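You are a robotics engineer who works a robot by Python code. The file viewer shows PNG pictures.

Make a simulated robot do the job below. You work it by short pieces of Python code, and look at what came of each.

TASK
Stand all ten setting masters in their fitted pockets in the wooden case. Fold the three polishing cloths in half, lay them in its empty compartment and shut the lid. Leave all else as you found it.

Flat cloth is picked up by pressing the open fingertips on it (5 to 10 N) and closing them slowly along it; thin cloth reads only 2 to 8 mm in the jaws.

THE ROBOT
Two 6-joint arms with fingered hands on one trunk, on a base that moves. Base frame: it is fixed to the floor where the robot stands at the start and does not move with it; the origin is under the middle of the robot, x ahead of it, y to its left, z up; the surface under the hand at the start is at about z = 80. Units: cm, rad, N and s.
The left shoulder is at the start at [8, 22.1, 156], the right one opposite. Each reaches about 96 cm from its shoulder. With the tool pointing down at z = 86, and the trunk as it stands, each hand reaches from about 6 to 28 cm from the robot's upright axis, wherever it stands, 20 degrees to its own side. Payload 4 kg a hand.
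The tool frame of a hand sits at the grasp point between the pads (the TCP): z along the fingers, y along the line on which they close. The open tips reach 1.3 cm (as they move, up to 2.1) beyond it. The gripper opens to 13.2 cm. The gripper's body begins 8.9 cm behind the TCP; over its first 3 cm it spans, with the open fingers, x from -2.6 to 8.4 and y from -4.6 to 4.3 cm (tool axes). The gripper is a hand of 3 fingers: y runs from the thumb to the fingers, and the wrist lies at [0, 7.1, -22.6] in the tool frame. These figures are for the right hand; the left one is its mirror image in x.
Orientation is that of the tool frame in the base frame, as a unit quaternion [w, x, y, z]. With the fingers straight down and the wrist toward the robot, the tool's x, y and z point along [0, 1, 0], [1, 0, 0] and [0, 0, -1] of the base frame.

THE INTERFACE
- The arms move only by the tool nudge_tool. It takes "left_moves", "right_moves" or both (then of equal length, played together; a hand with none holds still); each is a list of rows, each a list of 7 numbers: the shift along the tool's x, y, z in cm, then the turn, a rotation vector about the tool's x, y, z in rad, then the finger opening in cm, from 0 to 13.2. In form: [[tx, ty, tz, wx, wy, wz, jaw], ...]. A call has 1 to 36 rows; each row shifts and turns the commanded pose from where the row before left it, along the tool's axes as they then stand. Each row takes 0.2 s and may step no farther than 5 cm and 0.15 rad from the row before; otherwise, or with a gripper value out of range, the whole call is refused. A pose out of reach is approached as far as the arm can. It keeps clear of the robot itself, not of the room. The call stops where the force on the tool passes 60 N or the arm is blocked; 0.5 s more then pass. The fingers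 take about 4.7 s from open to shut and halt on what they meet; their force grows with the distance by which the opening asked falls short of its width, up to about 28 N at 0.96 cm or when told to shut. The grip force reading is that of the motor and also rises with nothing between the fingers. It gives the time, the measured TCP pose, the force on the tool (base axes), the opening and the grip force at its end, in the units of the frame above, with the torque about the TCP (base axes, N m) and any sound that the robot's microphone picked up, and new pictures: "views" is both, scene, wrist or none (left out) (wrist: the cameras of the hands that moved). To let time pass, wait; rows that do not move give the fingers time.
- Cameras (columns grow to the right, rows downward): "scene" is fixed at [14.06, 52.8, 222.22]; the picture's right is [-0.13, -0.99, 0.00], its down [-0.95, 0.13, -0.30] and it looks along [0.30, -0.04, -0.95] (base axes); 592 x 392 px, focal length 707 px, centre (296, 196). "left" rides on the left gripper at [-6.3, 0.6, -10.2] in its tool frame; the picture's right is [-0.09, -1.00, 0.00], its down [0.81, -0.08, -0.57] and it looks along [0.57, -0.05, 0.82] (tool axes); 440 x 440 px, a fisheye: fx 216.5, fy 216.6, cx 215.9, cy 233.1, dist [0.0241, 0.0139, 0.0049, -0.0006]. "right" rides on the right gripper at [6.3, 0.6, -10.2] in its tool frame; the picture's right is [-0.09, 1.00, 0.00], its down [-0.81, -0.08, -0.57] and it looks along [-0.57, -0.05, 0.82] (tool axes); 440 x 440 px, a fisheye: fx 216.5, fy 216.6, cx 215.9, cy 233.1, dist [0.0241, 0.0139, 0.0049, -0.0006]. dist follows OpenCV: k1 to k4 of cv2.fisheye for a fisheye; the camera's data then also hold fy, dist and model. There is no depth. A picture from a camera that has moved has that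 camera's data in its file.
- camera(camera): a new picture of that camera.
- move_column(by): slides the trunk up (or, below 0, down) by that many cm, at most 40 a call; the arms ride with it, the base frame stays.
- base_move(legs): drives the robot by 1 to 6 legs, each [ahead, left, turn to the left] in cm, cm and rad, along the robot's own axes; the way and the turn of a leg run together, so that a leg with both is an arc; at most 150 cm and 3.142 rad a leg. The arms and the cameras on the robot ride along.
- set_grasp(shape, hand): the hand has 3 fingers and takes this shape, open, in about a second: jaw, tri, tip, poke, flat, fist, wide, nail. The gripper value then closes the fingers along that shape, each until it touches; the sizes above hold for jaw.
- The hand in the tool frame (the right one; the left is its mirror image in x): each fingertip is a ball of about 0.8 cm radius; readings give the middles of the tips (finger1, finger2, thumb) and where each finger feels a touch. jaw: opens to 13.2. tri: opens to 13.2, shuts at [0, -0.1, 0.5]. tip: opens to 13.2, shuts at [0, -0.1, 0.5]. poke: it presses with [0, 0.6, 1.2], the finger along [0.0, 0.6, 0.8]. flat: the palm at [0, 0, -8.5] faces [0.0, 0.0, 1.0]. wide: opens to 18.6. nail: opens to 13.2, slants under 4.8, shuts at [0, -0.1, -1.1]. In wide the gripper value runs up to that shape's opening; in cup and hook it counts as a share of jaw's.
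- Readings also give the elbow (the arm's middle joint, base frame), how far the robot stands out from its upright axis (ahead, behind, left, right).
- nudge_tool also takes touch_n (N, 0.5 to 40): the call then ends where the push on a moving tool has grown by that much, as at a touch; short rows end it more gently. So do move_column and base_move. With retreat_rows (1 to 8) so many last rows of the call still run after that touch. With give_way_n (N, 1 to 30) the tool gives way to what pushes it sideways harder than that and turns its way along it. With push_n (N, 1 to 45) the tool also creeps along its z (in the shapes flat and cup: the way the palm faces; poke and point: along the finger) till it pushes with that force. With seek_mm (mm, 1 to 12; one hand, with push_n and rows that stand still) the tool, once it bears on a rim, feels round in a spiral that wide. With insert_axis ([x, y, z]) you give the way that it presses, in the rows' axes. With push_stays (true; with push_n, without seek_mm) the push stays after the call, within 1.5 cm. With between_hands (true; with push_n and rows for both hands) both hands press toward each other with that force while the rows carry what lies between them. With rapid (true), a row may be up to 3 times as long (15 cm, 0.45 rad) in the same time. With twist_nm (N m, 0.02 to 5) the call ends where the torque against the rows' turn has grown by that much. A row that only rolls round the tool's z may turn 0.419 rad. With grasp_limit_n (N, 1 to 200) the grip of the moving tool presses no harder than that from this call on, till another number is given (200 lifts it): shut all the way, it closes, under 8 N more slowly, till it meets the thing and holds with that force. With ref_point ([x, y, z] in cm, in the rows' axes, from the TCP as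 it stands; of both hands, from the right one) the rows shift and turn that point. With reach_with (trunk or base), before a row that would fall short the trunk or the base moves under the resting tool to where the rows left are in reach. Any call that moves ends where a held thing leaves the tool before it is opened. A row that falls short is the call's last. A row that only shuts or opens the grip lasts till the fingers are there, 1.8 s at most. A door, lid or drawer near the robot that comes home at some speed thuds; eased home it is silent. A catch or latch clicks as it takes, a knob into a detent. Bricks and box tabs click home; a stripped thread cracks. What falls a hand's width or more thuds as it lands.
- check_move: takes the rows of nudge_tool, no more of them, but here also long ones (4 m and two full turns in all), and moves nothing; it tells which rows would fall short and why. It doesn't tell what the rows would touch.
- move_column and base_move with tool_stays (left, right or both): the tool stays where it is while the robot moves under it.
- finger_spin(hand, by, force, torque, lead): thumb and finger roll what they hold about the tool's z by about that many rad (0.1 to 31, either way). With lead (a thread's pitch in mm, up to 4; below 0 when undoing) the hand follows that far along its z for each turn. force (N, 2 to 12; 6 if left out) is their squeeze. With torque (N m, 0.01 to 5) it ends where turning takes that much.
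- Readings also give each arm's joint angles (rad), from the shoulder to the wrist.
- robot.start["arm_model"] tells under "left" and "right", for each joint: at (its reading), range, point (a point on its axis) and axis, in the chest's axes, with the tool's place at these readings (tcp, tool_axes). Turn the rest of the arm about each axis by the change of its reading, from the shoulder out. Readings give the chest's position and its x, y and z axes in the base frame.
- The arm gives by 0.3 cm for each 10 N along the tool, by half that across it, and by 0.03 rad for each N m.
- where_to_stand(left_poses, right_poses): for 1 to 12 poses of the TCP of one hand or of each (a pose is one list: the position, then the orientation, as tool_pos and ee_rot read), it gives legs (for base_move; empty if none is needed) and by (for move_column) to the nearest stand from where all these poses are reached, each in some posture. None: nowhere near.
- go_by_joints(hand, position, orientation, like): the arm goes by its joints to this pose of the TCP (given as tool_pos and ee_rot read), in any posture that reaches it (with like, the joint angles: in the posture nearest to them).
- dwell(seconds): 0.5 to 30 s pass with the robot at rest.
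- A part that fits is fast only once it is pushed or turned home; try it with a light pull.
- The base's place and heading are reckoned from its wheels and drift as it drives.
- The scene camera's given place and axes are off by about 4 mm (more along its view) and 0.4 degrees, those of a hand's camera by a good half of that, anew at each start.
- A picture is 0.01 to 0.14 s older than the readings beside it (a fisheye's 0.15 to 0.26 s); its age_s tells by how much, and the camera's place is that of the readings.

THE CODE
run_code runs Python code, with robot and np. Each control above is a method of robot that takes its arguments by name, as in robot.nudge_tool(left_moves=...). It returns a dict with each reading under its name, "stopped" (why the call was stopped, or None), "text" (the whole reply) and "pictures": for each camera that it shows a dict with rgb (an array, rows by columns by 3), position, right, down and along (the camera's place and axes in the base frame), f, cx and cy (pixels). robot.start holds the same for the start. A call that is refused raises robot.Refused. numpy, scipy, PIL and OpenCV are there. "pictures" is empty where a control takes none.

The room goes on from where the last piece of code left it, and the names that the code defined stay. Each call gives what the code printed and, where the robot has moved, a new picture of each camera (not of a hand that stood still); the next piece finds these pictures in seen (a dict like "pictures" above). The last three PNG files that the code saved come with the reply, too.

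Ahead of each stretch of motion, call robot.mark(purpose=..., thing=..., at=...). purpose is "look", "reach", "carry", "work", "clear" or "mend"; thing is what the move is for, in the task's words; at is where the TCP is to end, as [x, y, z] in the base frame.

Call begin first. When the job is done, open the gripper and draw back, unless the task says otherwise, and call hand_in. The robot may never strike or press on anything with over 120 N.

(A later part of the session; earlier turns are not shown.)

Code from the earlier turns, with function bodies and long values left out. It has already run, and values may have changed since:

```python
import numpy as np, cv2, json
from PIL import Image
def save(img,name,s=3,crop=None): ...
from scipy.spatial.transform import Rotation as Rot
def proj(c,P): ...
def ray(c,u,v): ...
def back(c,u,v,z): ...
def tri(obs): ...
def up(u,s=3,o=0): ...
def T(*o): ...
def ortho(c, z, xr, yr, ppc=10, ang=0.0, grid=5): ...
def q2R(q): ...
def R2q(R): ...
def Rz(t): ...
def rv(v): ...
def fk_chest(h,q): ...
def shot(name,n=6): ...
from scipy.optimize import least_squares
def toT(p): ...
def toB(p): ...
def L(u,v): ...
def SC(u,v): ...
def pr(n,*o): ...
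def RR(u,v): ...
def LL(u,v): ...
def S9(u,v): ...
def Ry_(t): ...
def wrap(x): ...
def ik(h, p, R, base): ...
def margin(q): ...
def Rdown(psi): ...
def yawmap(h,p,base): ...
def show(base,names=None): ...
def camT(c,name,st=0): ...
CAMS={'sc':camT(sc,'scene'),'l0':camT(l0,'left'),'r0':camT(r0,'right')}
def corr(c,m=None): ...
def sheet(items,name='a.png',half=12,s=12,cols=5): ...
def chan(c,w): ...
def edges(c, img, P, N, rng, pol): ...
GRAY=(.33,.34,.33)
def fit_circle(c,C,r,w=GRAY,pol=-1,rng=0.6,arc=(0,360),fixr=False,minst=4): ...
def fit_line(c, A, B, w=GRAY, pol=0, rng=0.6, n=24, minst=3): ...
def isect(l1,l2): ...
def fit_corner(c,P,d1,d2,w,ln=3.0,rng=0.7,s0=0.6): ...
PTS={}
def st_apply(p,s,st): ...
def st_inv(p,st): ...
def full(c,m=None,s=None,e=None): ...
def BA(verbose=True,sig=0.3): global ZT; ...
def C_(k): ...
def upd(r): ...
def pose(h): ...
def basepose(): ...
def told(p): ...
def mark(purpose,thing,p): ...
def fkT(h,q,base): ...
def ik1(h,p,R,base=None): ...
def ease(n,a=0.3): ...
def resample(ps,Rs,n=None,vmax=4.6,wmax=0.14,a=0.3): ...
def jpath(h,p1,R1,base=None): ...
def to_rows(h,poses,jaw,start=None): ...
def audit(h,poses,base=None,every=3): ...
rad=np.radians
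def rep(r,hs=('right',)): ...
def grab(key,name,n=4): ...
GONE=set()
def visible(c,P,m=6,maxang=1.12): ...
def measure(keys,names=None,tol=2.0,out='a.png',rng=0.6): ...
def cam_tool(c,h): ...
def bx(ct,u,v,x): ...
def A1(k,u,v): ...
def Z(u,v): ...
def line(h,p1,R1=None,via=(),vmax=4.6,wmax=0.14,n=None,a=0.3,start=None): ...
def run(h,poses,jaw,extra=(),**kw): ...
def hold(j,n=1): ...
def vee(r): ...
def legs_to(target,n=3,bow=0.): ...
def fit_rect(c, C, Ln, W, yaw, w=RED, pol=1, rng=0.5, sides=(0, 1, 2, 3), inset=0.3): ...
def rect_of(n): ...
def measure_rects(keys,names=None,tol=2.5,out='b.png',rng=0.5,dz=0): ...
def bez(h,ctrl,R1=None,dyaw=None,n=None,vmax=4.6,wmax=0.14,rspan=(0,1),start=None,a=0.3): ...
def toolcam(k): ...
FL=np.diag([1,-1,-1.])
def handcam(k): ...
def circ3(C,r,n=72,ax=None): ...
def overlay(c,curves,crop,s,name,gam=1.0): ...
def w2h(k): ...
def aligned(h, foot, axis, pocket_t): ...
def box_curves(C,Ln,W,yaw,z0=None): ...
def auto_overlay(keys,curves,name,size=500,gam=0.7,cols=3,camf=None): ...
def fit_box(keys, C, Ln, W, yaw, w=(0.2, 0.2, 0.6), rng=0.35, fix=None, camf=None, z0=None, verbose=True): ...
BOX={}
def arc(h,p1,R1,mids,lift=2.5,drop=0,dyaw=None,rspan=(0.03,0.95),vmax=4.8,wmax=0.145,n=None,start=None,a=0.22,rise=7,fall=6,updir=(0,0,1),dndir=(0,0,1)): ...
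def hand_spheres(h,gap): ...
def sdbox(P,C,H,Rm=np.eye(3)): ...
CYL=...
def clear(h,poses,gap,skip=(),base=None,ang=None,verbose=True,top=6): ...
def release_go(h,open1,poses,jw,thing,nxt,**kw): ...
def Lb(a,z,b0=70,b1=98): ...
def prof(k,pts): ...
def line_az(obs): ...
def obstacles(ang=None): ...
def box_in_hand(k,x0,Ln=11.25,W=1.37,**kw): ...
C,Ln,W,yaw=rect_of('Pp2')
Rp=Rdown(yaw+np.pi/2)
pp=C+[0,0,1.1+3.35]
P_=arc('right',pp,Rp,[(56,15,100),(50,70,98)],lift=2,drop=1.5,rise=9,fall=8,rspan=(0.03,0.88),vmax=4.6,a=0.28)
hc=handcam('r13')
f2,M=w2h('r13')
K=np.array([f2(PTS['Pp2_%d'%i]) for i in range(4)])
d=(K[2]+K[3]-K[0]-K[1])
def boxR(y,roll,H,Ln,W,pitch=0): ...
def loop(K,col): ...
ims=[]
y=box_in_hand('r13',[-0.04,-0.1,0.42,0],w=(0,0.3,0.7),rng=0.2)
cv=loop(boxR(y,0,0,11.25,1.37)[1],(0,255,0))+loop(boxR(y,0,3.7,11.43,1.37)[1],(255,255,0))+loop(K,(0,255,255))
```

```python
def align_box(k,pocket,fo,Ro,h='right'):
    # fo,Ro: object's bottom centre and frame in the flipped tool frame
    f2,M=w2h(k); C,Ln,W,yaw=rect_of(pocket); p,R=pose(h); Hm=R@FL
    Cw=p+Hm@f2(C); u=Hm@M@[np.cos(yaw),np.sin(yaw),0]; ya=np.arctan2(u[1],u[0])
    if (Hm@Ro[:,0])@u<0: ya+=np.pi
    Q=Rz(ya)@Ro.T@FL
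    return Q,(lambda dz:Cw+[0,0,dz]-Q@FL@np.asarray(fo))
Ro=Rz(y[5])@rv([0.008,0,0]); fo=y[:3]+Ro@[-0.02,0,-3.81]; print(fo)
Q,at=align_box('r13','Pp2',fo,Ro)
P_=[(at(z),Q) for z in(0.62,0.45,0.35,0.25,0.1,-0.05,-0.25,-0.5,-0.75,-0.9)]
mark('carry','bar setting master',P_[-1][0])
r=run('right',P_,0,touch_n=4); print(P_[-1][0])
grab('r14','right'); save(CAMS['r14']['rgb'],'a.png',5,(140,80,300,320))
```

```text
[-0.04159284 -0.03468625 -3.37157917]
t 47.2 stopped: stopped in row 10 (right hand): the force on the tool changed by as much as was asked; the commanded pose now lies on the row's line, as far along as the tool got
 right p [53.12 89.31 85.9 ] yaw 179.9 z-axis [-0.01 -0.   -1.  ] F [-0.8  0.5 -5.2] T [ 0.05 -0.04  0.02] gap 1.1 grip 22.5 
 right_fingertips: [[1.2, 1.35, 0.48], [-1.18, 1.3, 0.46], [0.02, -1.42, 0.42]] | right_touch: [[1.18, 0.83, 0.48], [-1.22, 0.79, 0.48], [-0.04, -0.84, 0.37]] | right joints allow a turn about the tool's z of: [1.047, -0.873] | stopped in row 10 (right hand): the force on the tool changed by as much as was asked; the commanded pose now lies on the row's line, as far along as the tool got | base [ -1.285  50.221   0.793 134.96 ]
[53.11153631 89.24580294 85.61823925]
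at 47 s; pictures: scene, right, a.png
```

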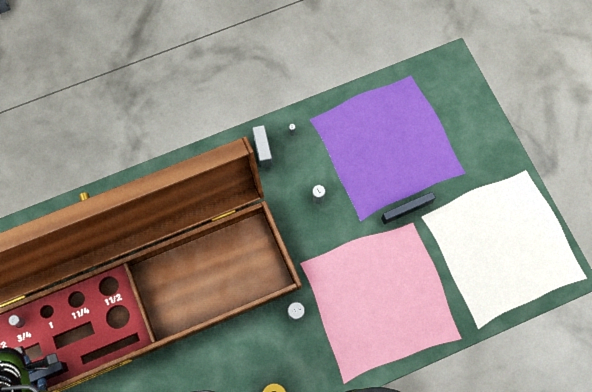

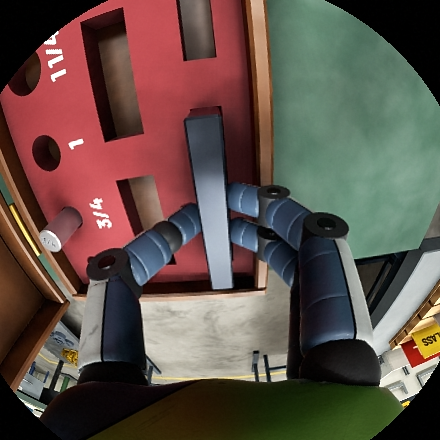

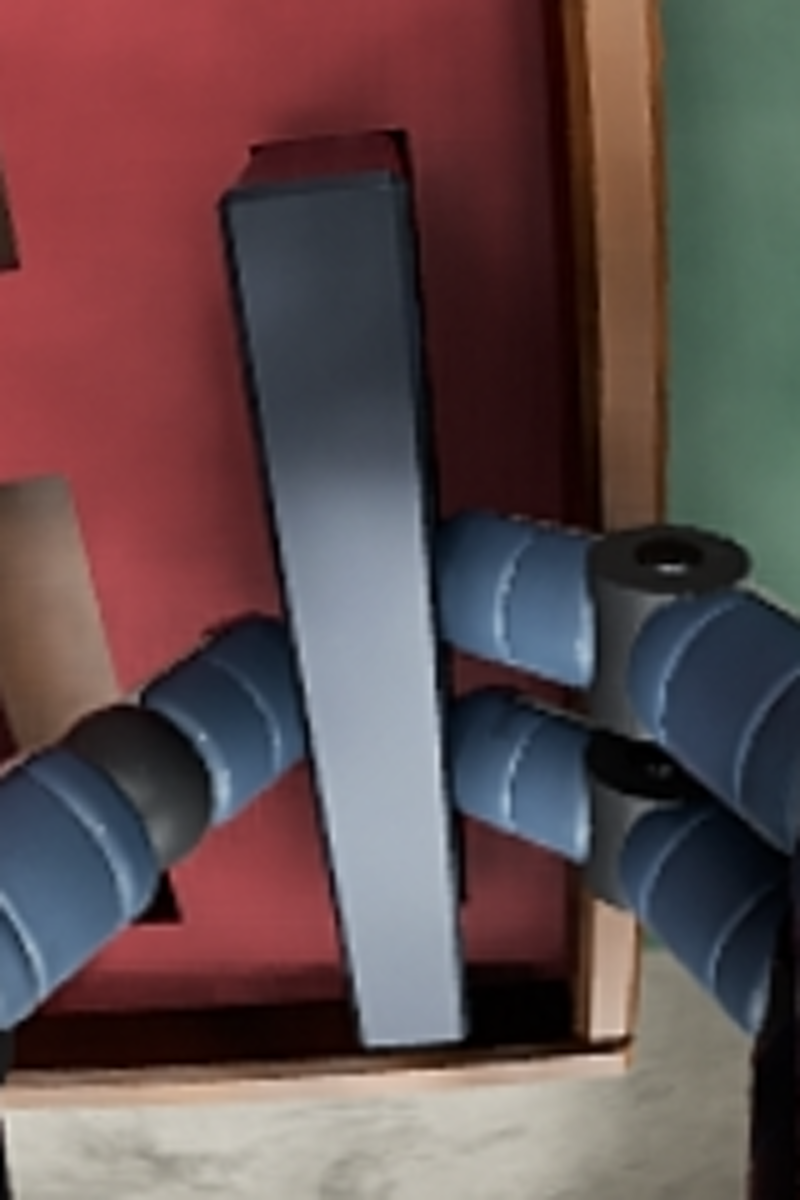

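```python
def fit_top6(k,x0,Ln,W,w=(0,.3,.7),rng=0.25,camf=None):
    # x,y,z,yaw,pitch of the top face, of known size, from one picture
    c=(camf or handcam)(k); img=chan(c,w); x=np.array(x0,float)
    def segs(x):
        Rm=Rz(x[3])@rv([0,x[4],0]); K=[x[:3]+Rm@[sx*Ln/2,sy*W/2,0] for sx,sy in((1,1),(1,-1),(-1,-1),(-1,1))]; return [(K[i],K[(i+1)%4]) for i in range(4)]
    for it in range(4):
        I=[];D=[];Sx=[]
        for i,(A,B) in enumerate(segs(x)):
            l=np.linalg.norm(B-A); d=(B-A)/l; N=np.cross([0,0,1],d); n=max(12,int(l*4)); P=A+np.linspace(.2,l-.2,n)[:,None]*d
            off,st=edges(c,img,P,np.tile(N,(n,1)),rng if it==0 else 0.15,-1)
            for j in np.where(st>2)[0]:
                E=P[j]+off[j]*N-c['position']; I.append(i); D.append(E/np.linalg.norm(E)); Sx.append(c['f']/np.linalg.norm(E))
        I=np.array(I);D=np.array(D);Sx=np.array(Sx)
        def res(y):
            sg=np.array(segs(y)); A=sg[I,0]; n=np.cross(D,sg[I,1]-A); n/=np.linalg.norm(n,axis=1)[:,None]; return np.einsum('ij,ij->i',A-c['position'],n)*Sx
        s=least_squares(res,x,loss='cauchy',f_scale=0.3); x=s.x
    print(k,'top',x[:3].round(2),'yaw %.2f pitch %.2f'%tuple(np.degrees(x[3:])),'mad %.2f'%np.median(np.abs(s.fun)),np.bincount(I)); return x
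for k,x0 in(('r11',[-.19,.02,.18,0,0]),('r12',[-.04,-.12,.47,0,0]),('r13',[-.02,-.07,.44,0,0]),('r14',[-.15,-.07,.2,0,0])): z=fit_top6(k,x0,11.25,1.37)
measure(['r14'],['P1','P114'],tol=5,out=None); measure_rects(['r14'],['Pb1','Pp1'],tol=5,out=None); BA([])
f2,M=w2h('r14'); K=np.array([f2(PTS['Pp2_%d'%i]) for i in range(4)]); print(K.round(2))
Rm=Rz(z[3])@rv([0,z[4],0]); Bt=[z[:3]+Rm@[sx*11.43/2,sy*.8,-3.81] for sx,sy in((1,1),(1,-1),(-1,-1),(-1,1))]; print(np.round(Bt,2))
Tp=[z[:3]+Rm@[sx*11.25/2,sy*.685,0] for sx,sy in((1,1),(1,-1),(-1,-1),(-1,1))]
cv=loop(Tp,(0,255,0))+loop(Bt,(255,255,0))+loop(K,(0,255,255)); hc=handcam('r14')
Image.fromarray(np.vstack([np.hstack([overlay(hc,c_,np.array([178,98,230,138]),14,None,0.5),overlay(hc,c_,np.array([195,255,247,295]),14,None,0.8)]) for c_ in(cv,[])])).save('a.png')
```

```text
r11 top [-0.19  0.01  0.24] yaw 0.24 pitch 1.20 mad 0.15 [12 43 12 42]
r12 top [-0.03 -0.13  0.56] yaw 0.29 pitch 0.74 mad 0.15 [12 44 12 44]
r13 top [-0.03 -0.07  0.48] yaw 0.12 pitch 0.99 mad 0.14 [12 45  6 45]
r14 top [-0.09 -0.07  0.49] yaw -0.13 pitch -4.60 mad 0.16 [12 44 12 44]
ZT 79.9 +- 0.15 {0: array([0., 0., 0.]), 1: array([-0.2857,  1.0437,  0.013 ])}
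scene [ 0.29 -0.1   0.31] [-0.0037  0.0013  0.0023] +- [0.28 0.27 0.16]
left [ 0.05  0.06 -0.  ] [ 0.0006  0.0006 -0.0009] +- [0.09 0.09 0.12]
right [0.08 0.07 0.  ] [-0.0015  0.0002  0.0017] +- [0.04 0.09 0.12]
rms {'l0': 0.13, 'l1': 0.18, 'r0': 0.14, 'r1': 0.14, 'r10': 0.24, 'r13': 0.1, 'r14': 0.06, 'r2': 0.13, 'r3': 0.18, 'r6': 0.11, 'r7': 0.06, 'r8': 0.06, 'r9': 0.25, 'sc': 0.1, 'sc1': 0.09, 'sc6': 0.13}
[[-5.72 -1.   -2.85]
 [-5.73  0.77 -2.83]
 [ 5.82  0.8  -2.83]
 [ 5.83 -0.97 -2.85]]
[[ 5.91  0.71 -2.85]
 [ 5.91 -0.89 -2.85]
 [-5.49 -0.86 -3.76]
 [-5.48  0.74 -3.76]]
at 47 s; pictures: a.png
```

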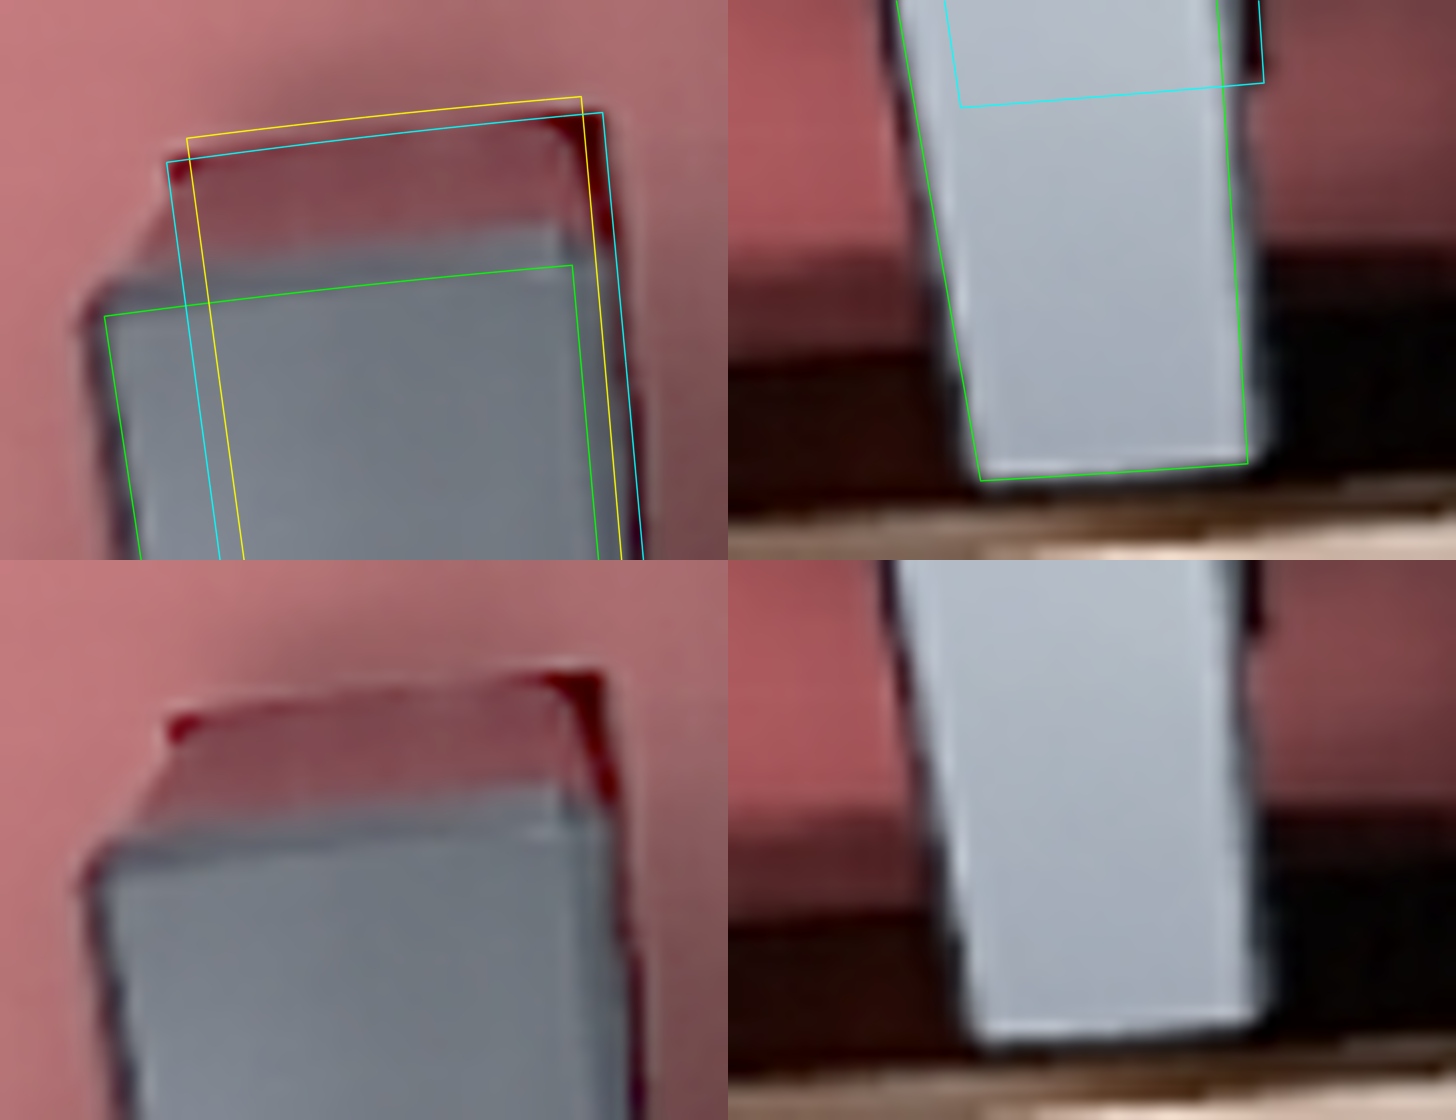

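```python
Ro=Rz(z[3])@rv([0,z[4]-rad(1.0),0]); top=z[:3]-[0,0,0.03]; fo=top+Ro@[0,0,-3.81]
Q,at=align_box('r14','Pp2',fo,Ro); p,R=pose('right')
p1=p+R@[-0.22,0,-0.06]; p2=at(-0.8)+R@[-0.04,0,0]
print(p,p1,p2,Q[:,2])
P_=[((p+p1)/2,R),(p1,R),(p1,R)]+line('right',p2,Q,n=5,start=(p1,R),a=0.01)
mark('mend','bar setting master',p2)
r=run('right',P_,0,touch_n=7)
grab('r15','right'); z2=fit_top6('r15',[*top,z[3],z[4]],11.25,1.37); save(CAMS['r15']['rgb'],'a.png',5,(140,80,300,320))
```

```text
[53.11958976 89.30614922 85.9       ] [53.1207464  89.52615599 85.95996401] [53.06815461 89.24612102 85.59844422] [-7.02923929e-06  9.75980306e-02 -9.95225916e-01]
t 49.3 stopped: None
 right p [53.02 89.2  85.64] yaw 179.9 z-axis [-0.003  0.099 -0.995] F [-0.3  0.1 -5.2] T [-0.   -0.05  0.01] gap 1.1 grip 21.9 
 right_fingertips: [[1.2, 1.35, 0.48], [-1.18, 1.3, 0.46], [0.02, -1.42, 0.42]] | right_touch: [[1.25, 0.79, 0.46], [-1.14, 0.8, 0.49], [0.07, -0.8, 0.44]] | right joints allow a turn about the tool's z of: [1.047, -0.873] | base [ -1.287  50.223   0.793 134.97 ]
r15 top [-0.05 -0.05  0.42] yaw -0.13 pitch -2.07 mad 0.16 [12 45 12 45]
at 49 s; pictures: scene, right, a.png
```

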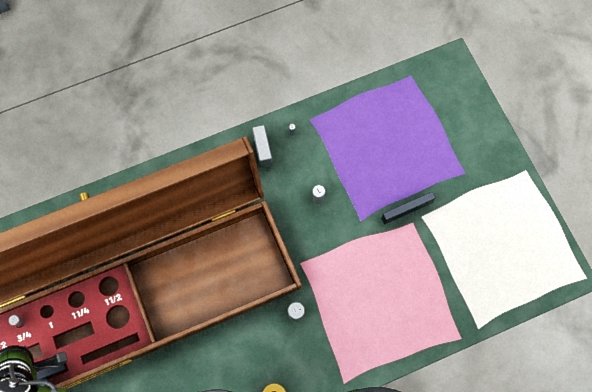

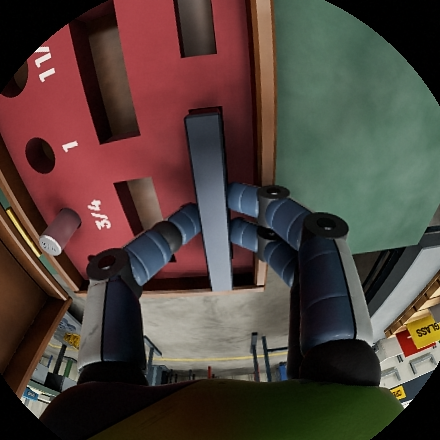

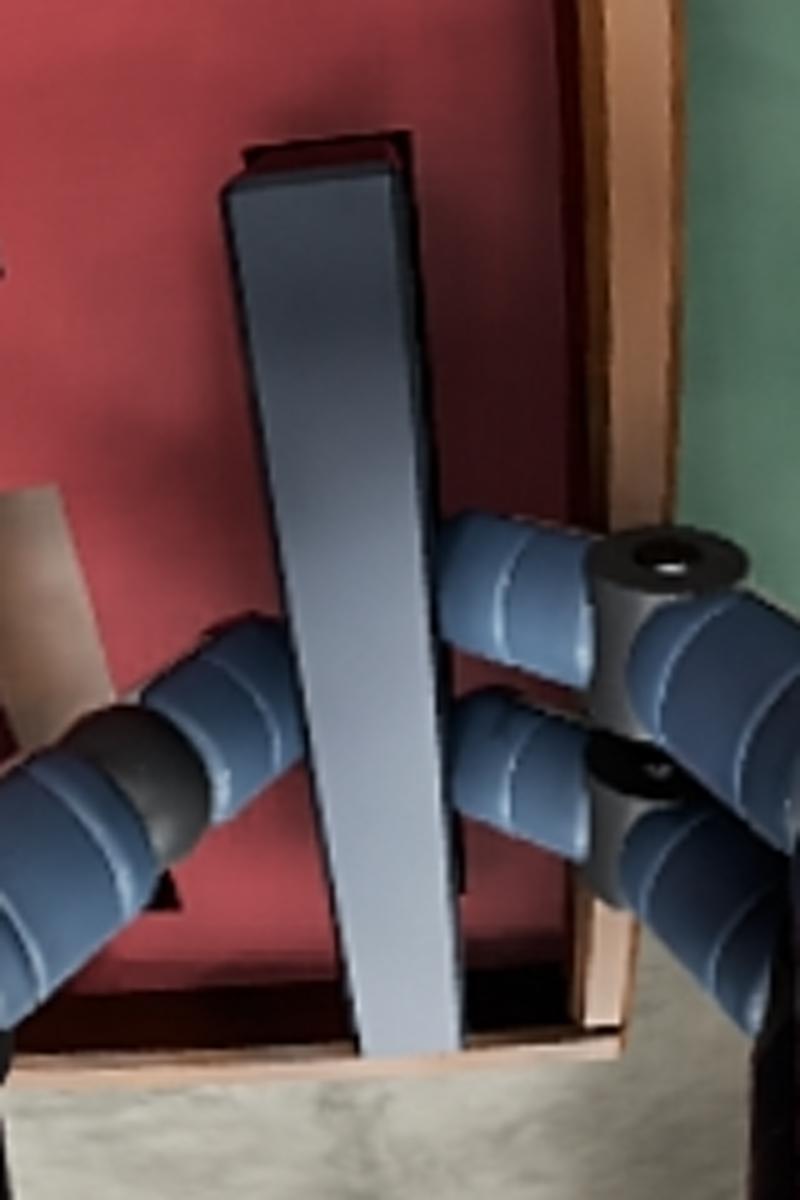

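```python
mark('clear','bar setting master',pose('right')[0])
r=rep(robot.nudge_tool(right_moves=hold(2.0,1),views='none'))
grab('r16','right'); measure(['r16'],['P1'],tol=5,out=None); measure_rects(['r16'],['Pb1','Pp1'],tol=5,out=None); BA([])
C,Ln,W,yaw=rect_of('Pp2')
z3=fit_top6('r16',[C[0],C[1],84.75,yaw,0],11.25,1.37,camf=C_,rng=0.4); print(C); save(CAMS['r16']['rgb'],'a.png',5,(140,80,300,320))
```

```text
t 50.3 stopped: None
 right p [53.07 89.16 85.69] yaw 179.9 z-axis [-0.001  0.1   -0.995] F [-0.2  0.1 -0.1] T [ 0.   -0.07 -0.01] gap 1.8 grip 0.1 
 left_mean force: [-0.75, 0.7, -0.16] | right_mean force: [-0.19, -0.15, -2.12] | right_fingertips: [[1.19, 1.68, 0.45], [-1.24, 1.66, 0.43], [0.04, -1.88, 0.47]] | right_touch: [[1.14, 2.43, 0.79], -, -] | right joints allow a turn about the tool's z of: [1.047, -0.873] | base [ -1.287  50.223   0.793 134.98 ]
ZT 79.92 +- 0.15 {0: array([0., 0., 0.]), 1: array([-0.2856,  1.0433,  0.013 ])}
scene [ 0.29 -0.1   0.28] [-0.0037  0.0013  0.0023] +- [0.28 0.27 0.15]
left [ 0.05  0.07 -0.02] [ 0.0006  0.0006 -0.0009] +- [0.09 0.09 0.12]
right [ 0.08  0.08 -0.02] [-0.0016  0.0002  0.0017] +- [0.04 0.09 0.12]
rms {'l0': 0.13, 'l1': 0.18, 'r0': 0.14, 'r1': 0.14, 'r10': 0.24, 'r13': 0.1, 'r14': 0.05, 'r16': 0.06, 'r2': 0.13, 'r3': 0.18, 'r6': 0.11, 'r7': 0.07, 'r8': 0.06, 'r9': 0.25, 'sc': 0.1, 'sc1': 0.09, 'sc6': 0.13}
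r16 top [53.04 89.2  84.94] yaw 89.82 pitch -0.27 mad 0.11 [12 45 12 45]
[53.0029978  89.27775185 83.12482266]
at 50 s; pictures: scene, right, a.png
```

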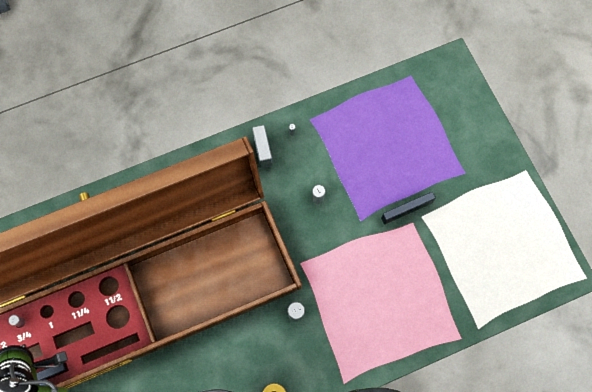

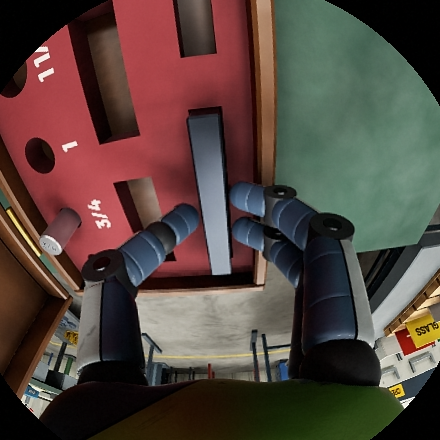

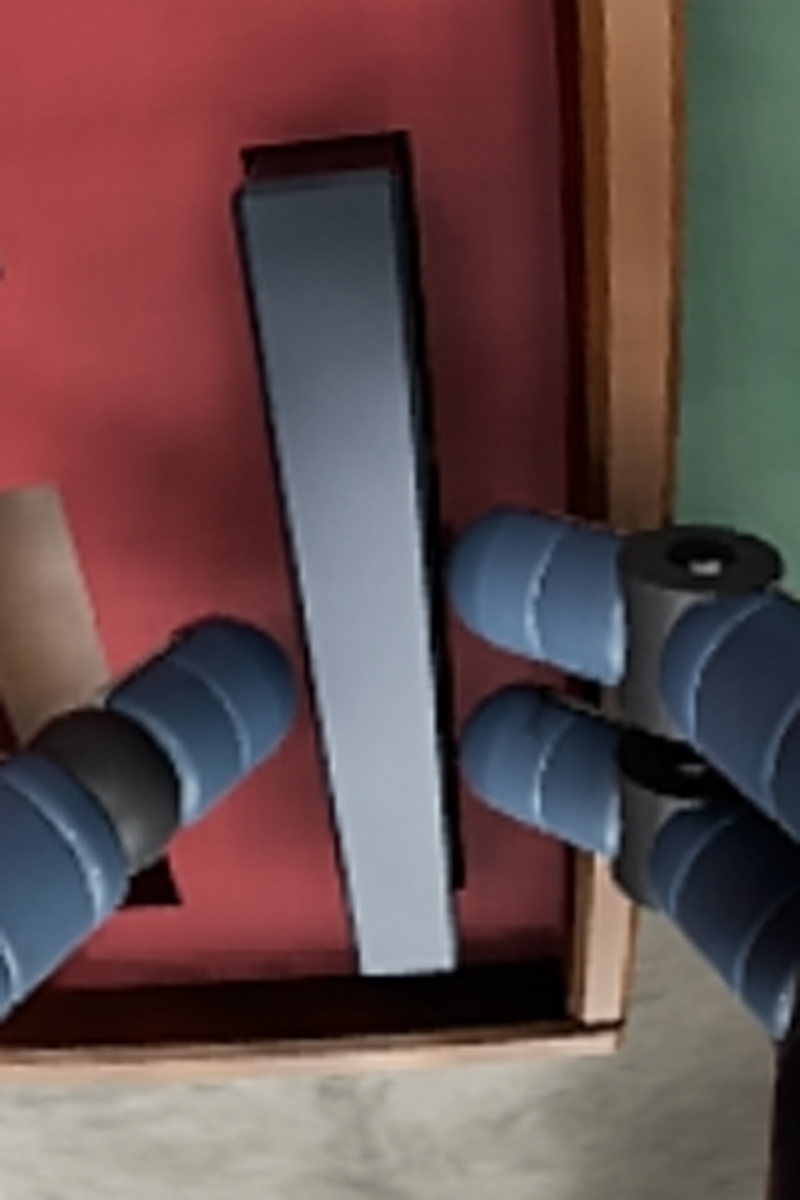

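```python
BOX['bar2']=np.array([53.0,89.25,84.85,11.43,1.59,rad(90)])
_hs=hand_spheres
def hand_spheres(h,gap):
    s=_hs(h,gap); s[-1,3]=5.3; s[-4:-1,3]=[3.9,3.9,3.8]; return s
p,R=pose('right'); p1=p+[0.3,-0.6,5.5]
mark('clear','bar setting master',p1)
r=run('right',line('right',p1,Rdown(rad(180)),vmax=2.6),2.0)
mark('reach','1/2 setting master',[81.4,24.7,88])
r=rep(robot.set_grasp(shape='tri',hand='right'))
Rg=Rdown(rad(152)); pg=np.array([*PTS['c12'][:2],87.5])
P_=arc('right',pg,Rg,[(52,50,98),(58,14,98),(80,22,96)],lift=0,rise=3,fall=5,rspan=(0,0.8)); jw=np.linspace(13.2,3,len(P_)); jw=np.maximum(3,13.2-0.55*np.arange(1,len(P_)+1))
clear('right',P_,jw); print(np.round([p for p,_ in P_[::2]],1))
```

```text
t 51.4 stopped: None
 right p [53.33 88.59 91.17] yaw 179.9 z-axis [-0.001  0.002 -1.   ] F [ 0.2 -0.5 -0.1] T [0.06 0.03 0.  ] gap 1.88 grip 0.0 
 right_fingertips: [[1.18, 1.81, 0.54], [-1.23, 1.91, 0.47], [0.04, -1.88, 0.47]] | right joints allow a turn about the tool's z of: [0.698, -0.698] | base [ -1.287  50.222   0.793 134.97 ]
t 52.3 stopped: None
 right p [53.32 88.59 91.16] yaw 179.9 z-axis [-0.004  0.002 -1.   ] F [-0.2 -0.4 -0.2] T [ 0.07 -0.04  0.  ] gap 13.12 grip 0.0 
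 right_fingertips: [[1.22, 7.27, 0.62], [-1.21, 7.26, 0.59], [-0.03, -7.37, 0.49]] | base [ -1.287  50.222   0.793 134.97 ]
n 22 clear [('c12', (2.95, 21, 24)), ('lidR', (3.51, 13, 31)), ('blk', (3.69, 21, 12)), ('lidfront', (4.01, 13, 31)), ('lidtop', (4.78, 21, 46)), ('c34', (5.5, 0, 24))] | margin (np.float64(0.05), np.float64(61.6), np.float64(0.17))
[[53.3 87.8 91.9]
 [53.3 83.3 93.1]
 [53.6 75.5 94.2]
 [54.4 66.4 95.2]
 [55.7 57.2 95.9]
 [57.8 48.2 96.3]
 [60.8 39.5 96.5]
 [65.3 31.4 96.3]
 [71.9 25.1 95.1]
 [79.  23.7 92.3]
 [81.3 24.6 88.6]]
at 52 s; pictures: scene, right
```

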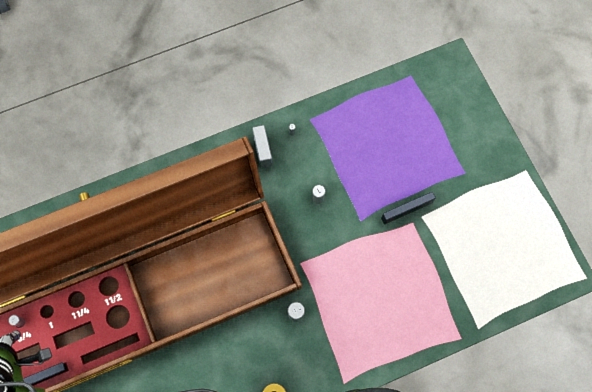

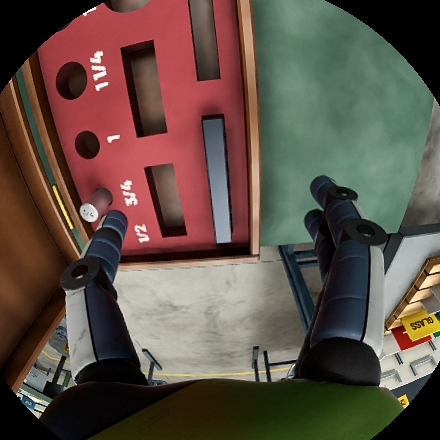

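```python
Rg=Rdown(rad(147))
P_=arc('right',pg,Rg,[(52,50,98),(58,14,98),(80,22,96)],lift=0,rise=3,fall=5,rspan=(0,0.72)); jw=np.maximum(3,13.2-0.55*np.arange(1,len(P_)+1))
clear('right',P_,jw)
r=run('right',P_,jw)
grab('r17','right'); save(CAMS['r17']['rgb'],'c.png',3)
measure(['r17'],['c12','c112','c1','puFL'],tol=4); BA(['c12','c112','c1'])
```

```text
n 22 clear [('c12', (2.96, 21, 24)), ('blk', (3.56, 21, 12)), ('lidfront', (3.96, 21, 47)), ('lidR', (3.96, 21, 47)), ('lidtop', (4.41, 21, 46)), ('c34', (5.5, 0, 24))] | margin (np.float64(0.13), np.float64(61.8), np.float64(0.17))
t 57.8 stopped: None
 right p [81.58 24.76 87.82] yaw 147.2 z-axis [ 0.002 -0.006 -1.   ] F [-0.2 -0.   0.3] T [-0.   -0.05  0.01] gap 2.92 grip 0.0 
 right_fingertips: [[1.18, 2.33, 0.5], [-1.21, 2.32, 0.48], [0.06, -2.38, 0.39]] | right joints allow a turn about the tool's z of: [1.92, -0.175] | base [ -1.287  50.222   0.793 134.97 ]
ZT 79.93 +- 0.15 {0: array([0., 0., 0.]), 1: array([-0.2744,  1.0243,  0.013 ])}
scene [ 0.24 -0.12  0.32] [-0.0038  0.0017  0.0023] +- [0.27 0.27 0.15]
left [ 0.05  0.07 -0.02] [ 0.0005  0.0006 -0.0009] +- [0.09 0.09 0.12]
right [ 0.07  0.07 -0.02] [-0.0017  0.0003  0.0018] +- [0.04 0.09 0.12]
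rms {'l0': 0.14, 'l1': 0.18, 'r0': 0.15, 'r1': 0.15, 'r10': 0.24, 'r13': 0.1, 'r14': 0.05, 'r16': 0.05, 'r17': 0.08, 'r2': 0.13, 'r3': 0.18, 'r6': 0.11, 'r7': 0.07, 'r8': 0.06, 'r9': 0.25, 'sc': 0.1, 'sc1': 0.09, 'sc6': 0.13}
      c1 [65.69 25.45 85.06] [0.06 0.05 0.16]
    c112 [79.38 40.57 84.93] [1.38 2.62 1.51]
     c12 [81.32 24.67 83.66] [0.06 0.05 0.16]
at 58 s; pictures: scene, right, c.png, a.png
```

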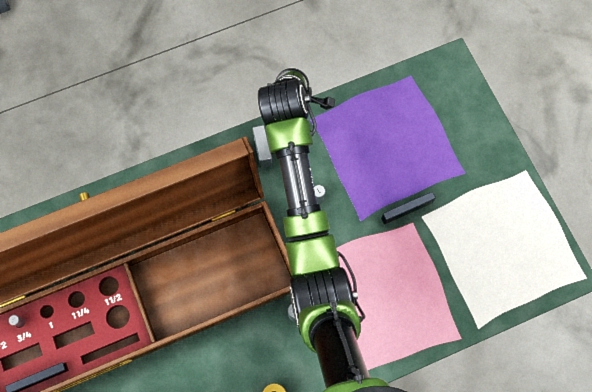

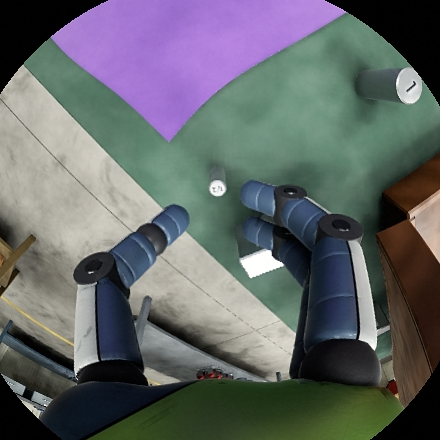

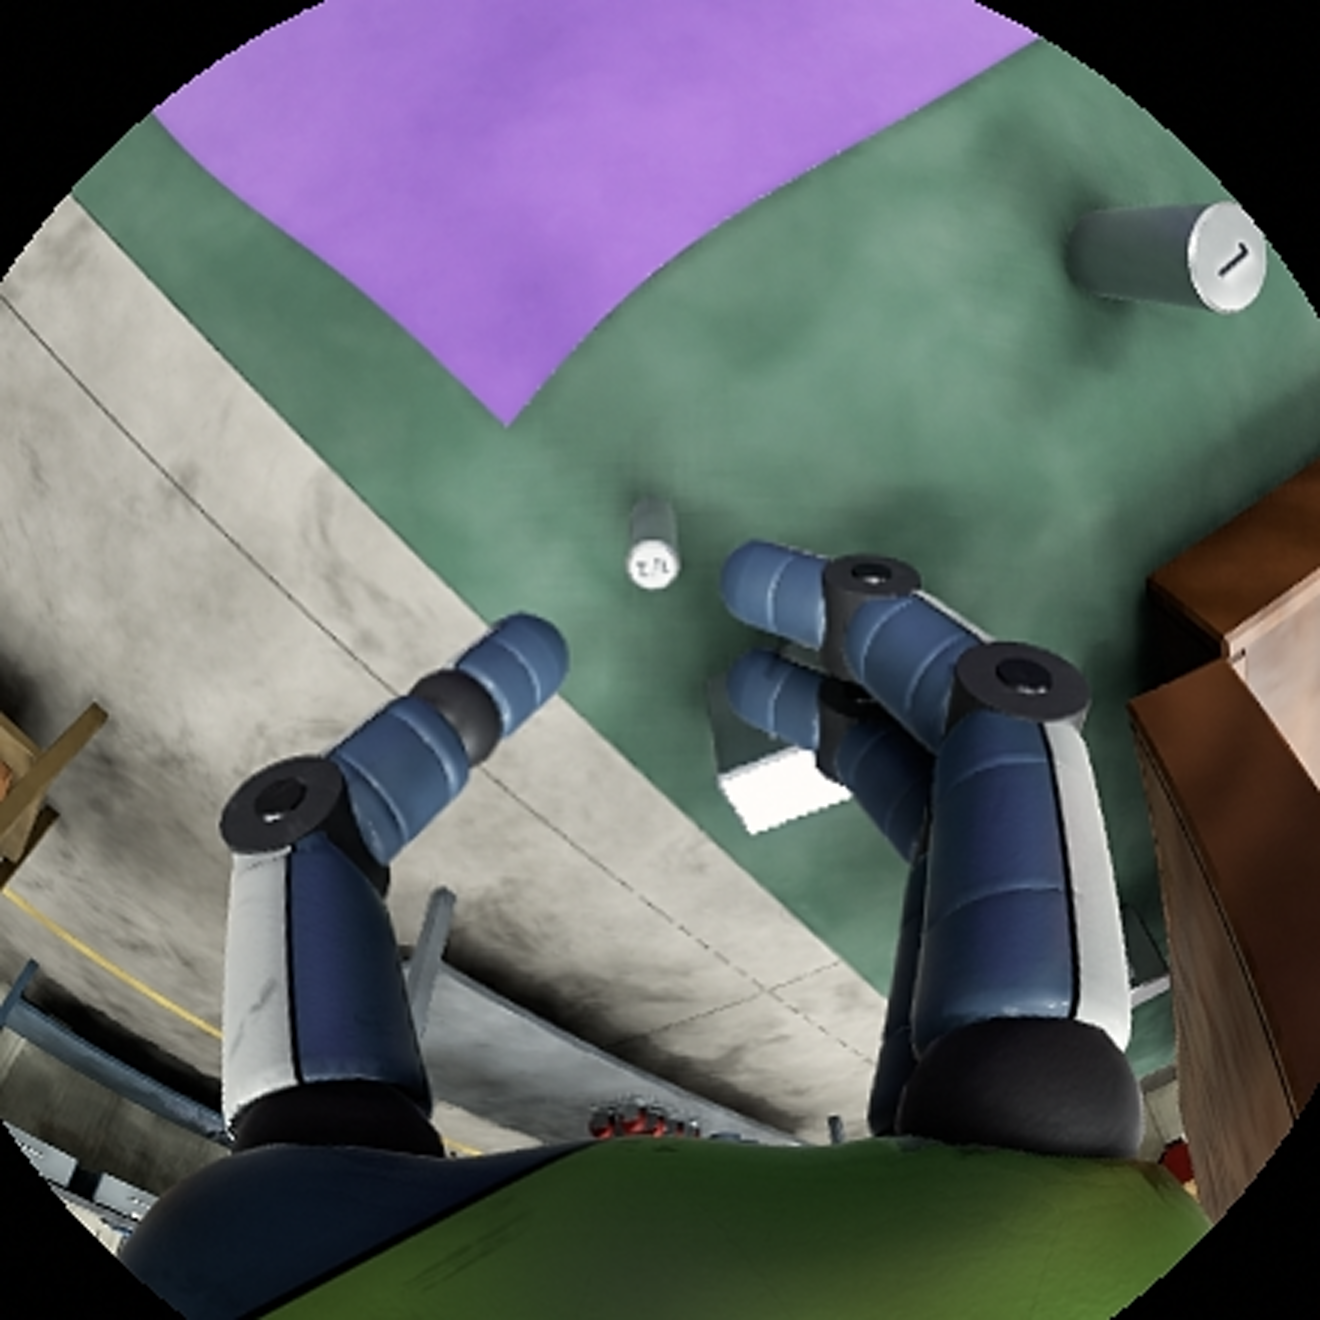

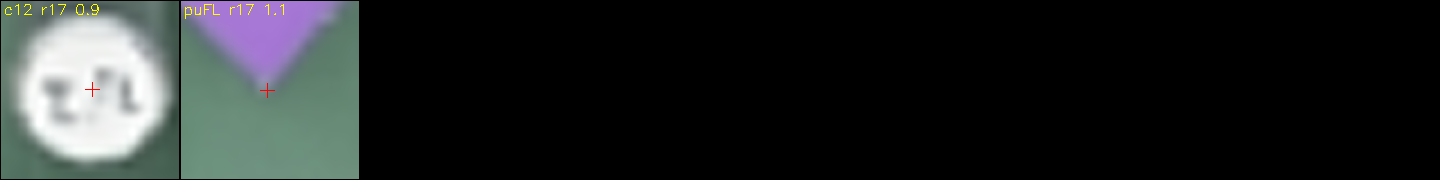

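```python
c=C_('r17'); print('blk2 corner',back(c,up(1170),up(985),85).round(1),back(c,up(1167),up(973),85).round(1),back(c,up(1133),up(990),85).round(1),back(c,up(1133),up(1006),85).round(1),'bottom',back(c,up(1129),up(905),80).round(1))
save(c['rgb'],'b.png',14,(365,285,405,385))
Rg=Rdown(rad(147)); pg=PTS['c12']-Rg@[0.0,0.28,0]; pg[2]=83.4
mark('reach','1/2 setting master',pg)
r=run('right',line('right',pg,Rg,vmax=1.8),1.9); print(pg)
grab('r18','right'); hc=handcam('r18'); f=fit_circle(hc,[0,-.28,.3],.56,GRAY,-1,0.35); print((FL@f['C']).round(3),f['r'],f['mad'])
overlay(hc,[(circ3(f['C'],f['r']),(255,0,255))],np.array([170,170,270,260]),10,'a.png')
```

```text
blk2 corner [72.4 59.8 85. ] [72.5 57.7 85. ] [74.6 57.5 85. ] [74.8 60.  85. ] bottom [72.5 58.1 80. ]
t 59.1 stopped: None
 right p [81.57 24.57 83.36] yaw 147.2 z-axis [ 0.001  0.003 -1.   ] F [-0.1 -0.1  0.5] T [ 0.03 -0.01  0.01] gap 1.93 grip 0.1 
 right_fingertips: [[1.26, 1.74, 0.5], [-1.24, 1.73, 0.47], [0.04, -1.9, 0.45]] | right joints allow a turn about the tool's z of: [1.571, -0.175] | base [ -1.275  50.203   0.793 134.97 ]
[81.55330091 24.51852712 83.4       ]
[-0.053  0.247 -0.3  ] 0.5723844130440071 0.019099082468838013
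at 59 s; pictures: scene, right, b.png, a.png
```

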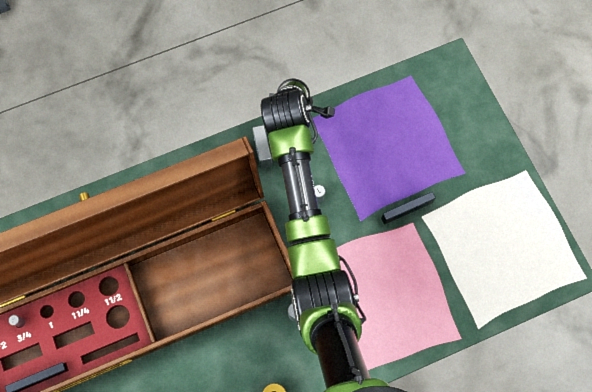

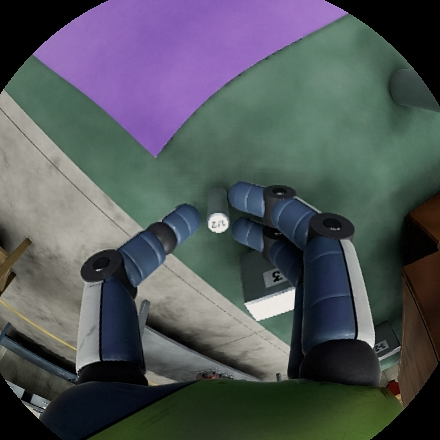

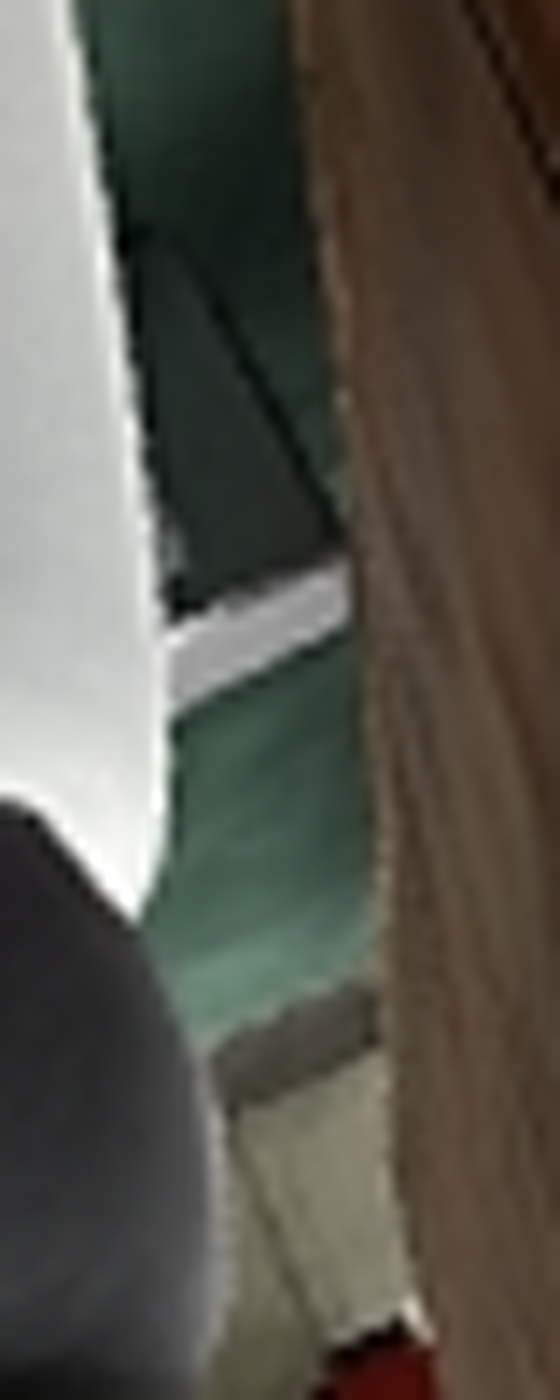

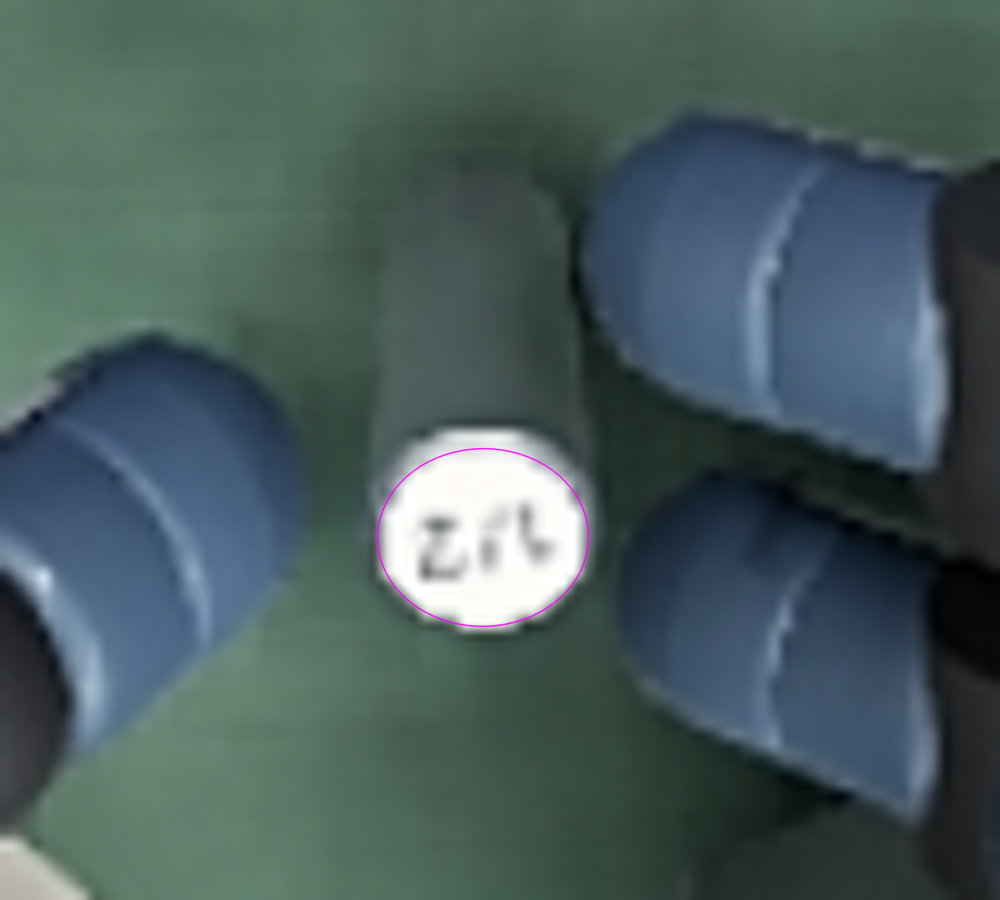

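```python
r=rep(robot.nudge_tool(right_moves=hold(0.2,2),grasp_limit_n=4,views='none'))
grab('r19','right'); hc=handcam('r19'); f=fit_circle(hc,[0,-.28,.3],.56,GRAY,-1,0.35); print((FL@f['C']).round(3),f['r'],f['mad'])
overlay(hc,[(circ3(f['C'],f['r']),(255,0,255))],np.array([170,170,270,260]),10,'a.png',0.7)
```

```text
t 60.6 stopped: None
 right p [81.56 24.56 83.39] yaw 147.2 z-axis [ 0.     0.004 -1.   ] F [-0.1 -0.2  0.8] T [ 0.06 -0.03  0.01] gap 0.05 grip 3.4 
 left_mean force: [-0.7, 0.63, -0.22] | right_mean force: [-0.04, -0.07, 0.7] | right_fingertips: [[1.25, 0.9, 0.59], [-1.2, 0.86, 0.56], [0.06, -0.98, 0.39]] | right_touch: [[0.7, 0.63, 0.52], [-0.55, 0.54, 0.57], [0.04, -0.29, 0.49]] | right joints allow a turn about the tool's z of: [1.571, -0.175] | base [ -1.275  50.203   0.793 134.98 ]
[ 0.009  0.501 -0.3  ] 0.5962003868512602 0.021300955576179892
at 61 s; pictures: scene, right, a.png
```

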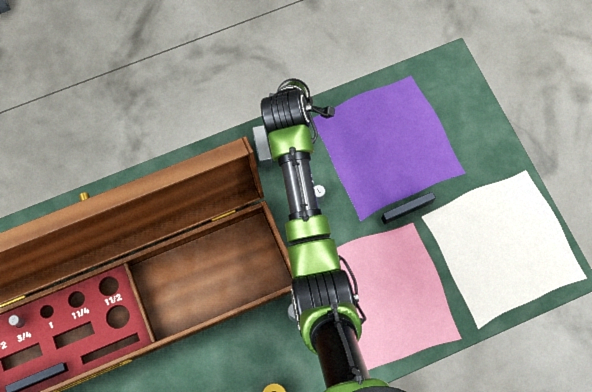

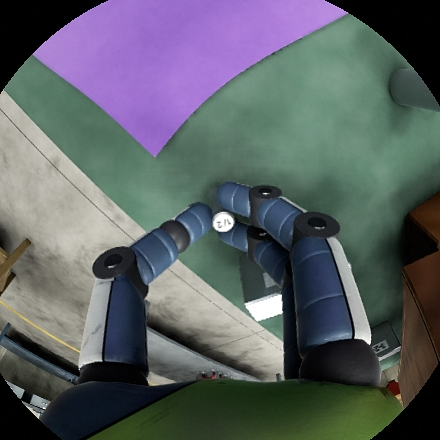

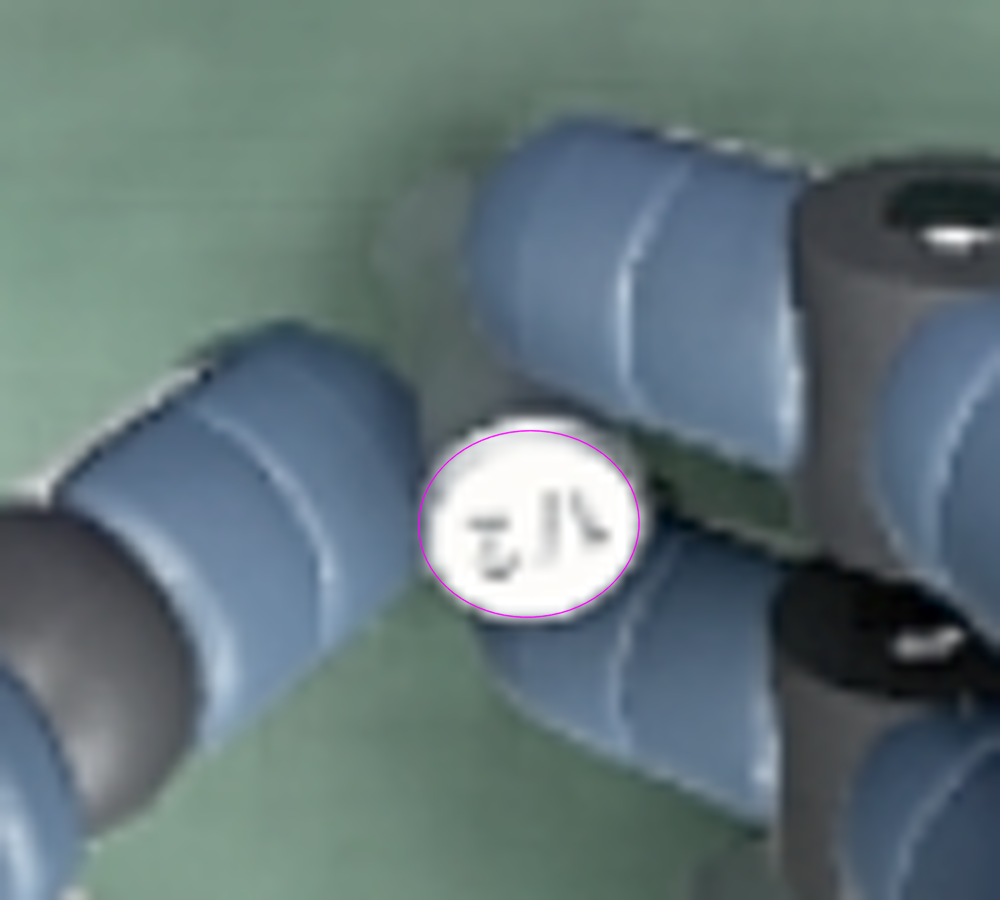

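```python
CYL.pop('c12'); GONE|={'c12','P34'}
Rp=Rdown(rad(208)); foot=np.array([0,0.18,3.45]); ax=np.array([0,-0.075,1]); Q=Rot.align_vectors([[0,0,-1]],[Rp@ax/np.linalg.norm(ax)])[0].as_matrix()@Rp
pp=PTS['P12']+[0,0,1.0]-Q@foot
P_=arc('right',pp,Q,[(74,18,97),(48,20,99),(50,70,99),(58,94,97)],lift=2.5,drop=1.5,rise=8,fall=7,rspan=(0.22,0.93),a=0.25); clear('right',P_,0.1); print(np.round([p for p,_ in P_[::2]],1))
```

```text
n 27 clear [('lidL', (-0.73, 26, 31)), ('lidtop', (1.33, 26, 31)), ('lidfront', (1.74, 25, 42)), ('c34', (1.82, 26, 0)), ('back', (2.01, 26, 24)), ('lidback', (2.09, 26, 25))] | margin (np.float64(0.13), np.float64(69.6), np.float64(0.19))
[[81.6 24.6 84.4]
 [81.3 24.4 88.1]
 [77.4 23.5 92.4]
 [70.1 26.  95.4]
 [64.  32.7 96.8]
 [60.  41.  97.5]
 [57.7 49.9 97.7]
 [56.6 59.1 97.7]
 [56.6 68.4 97.4]
 [57.7 77.6 96.9]
 [59.9 86.3 95.8]
 [62.8 92.5 93.9]
 [64.9 94.4 90.1]
 [65.  94.4 87.6]]
at 61 s; pictures: none, as the robot has not moved
```

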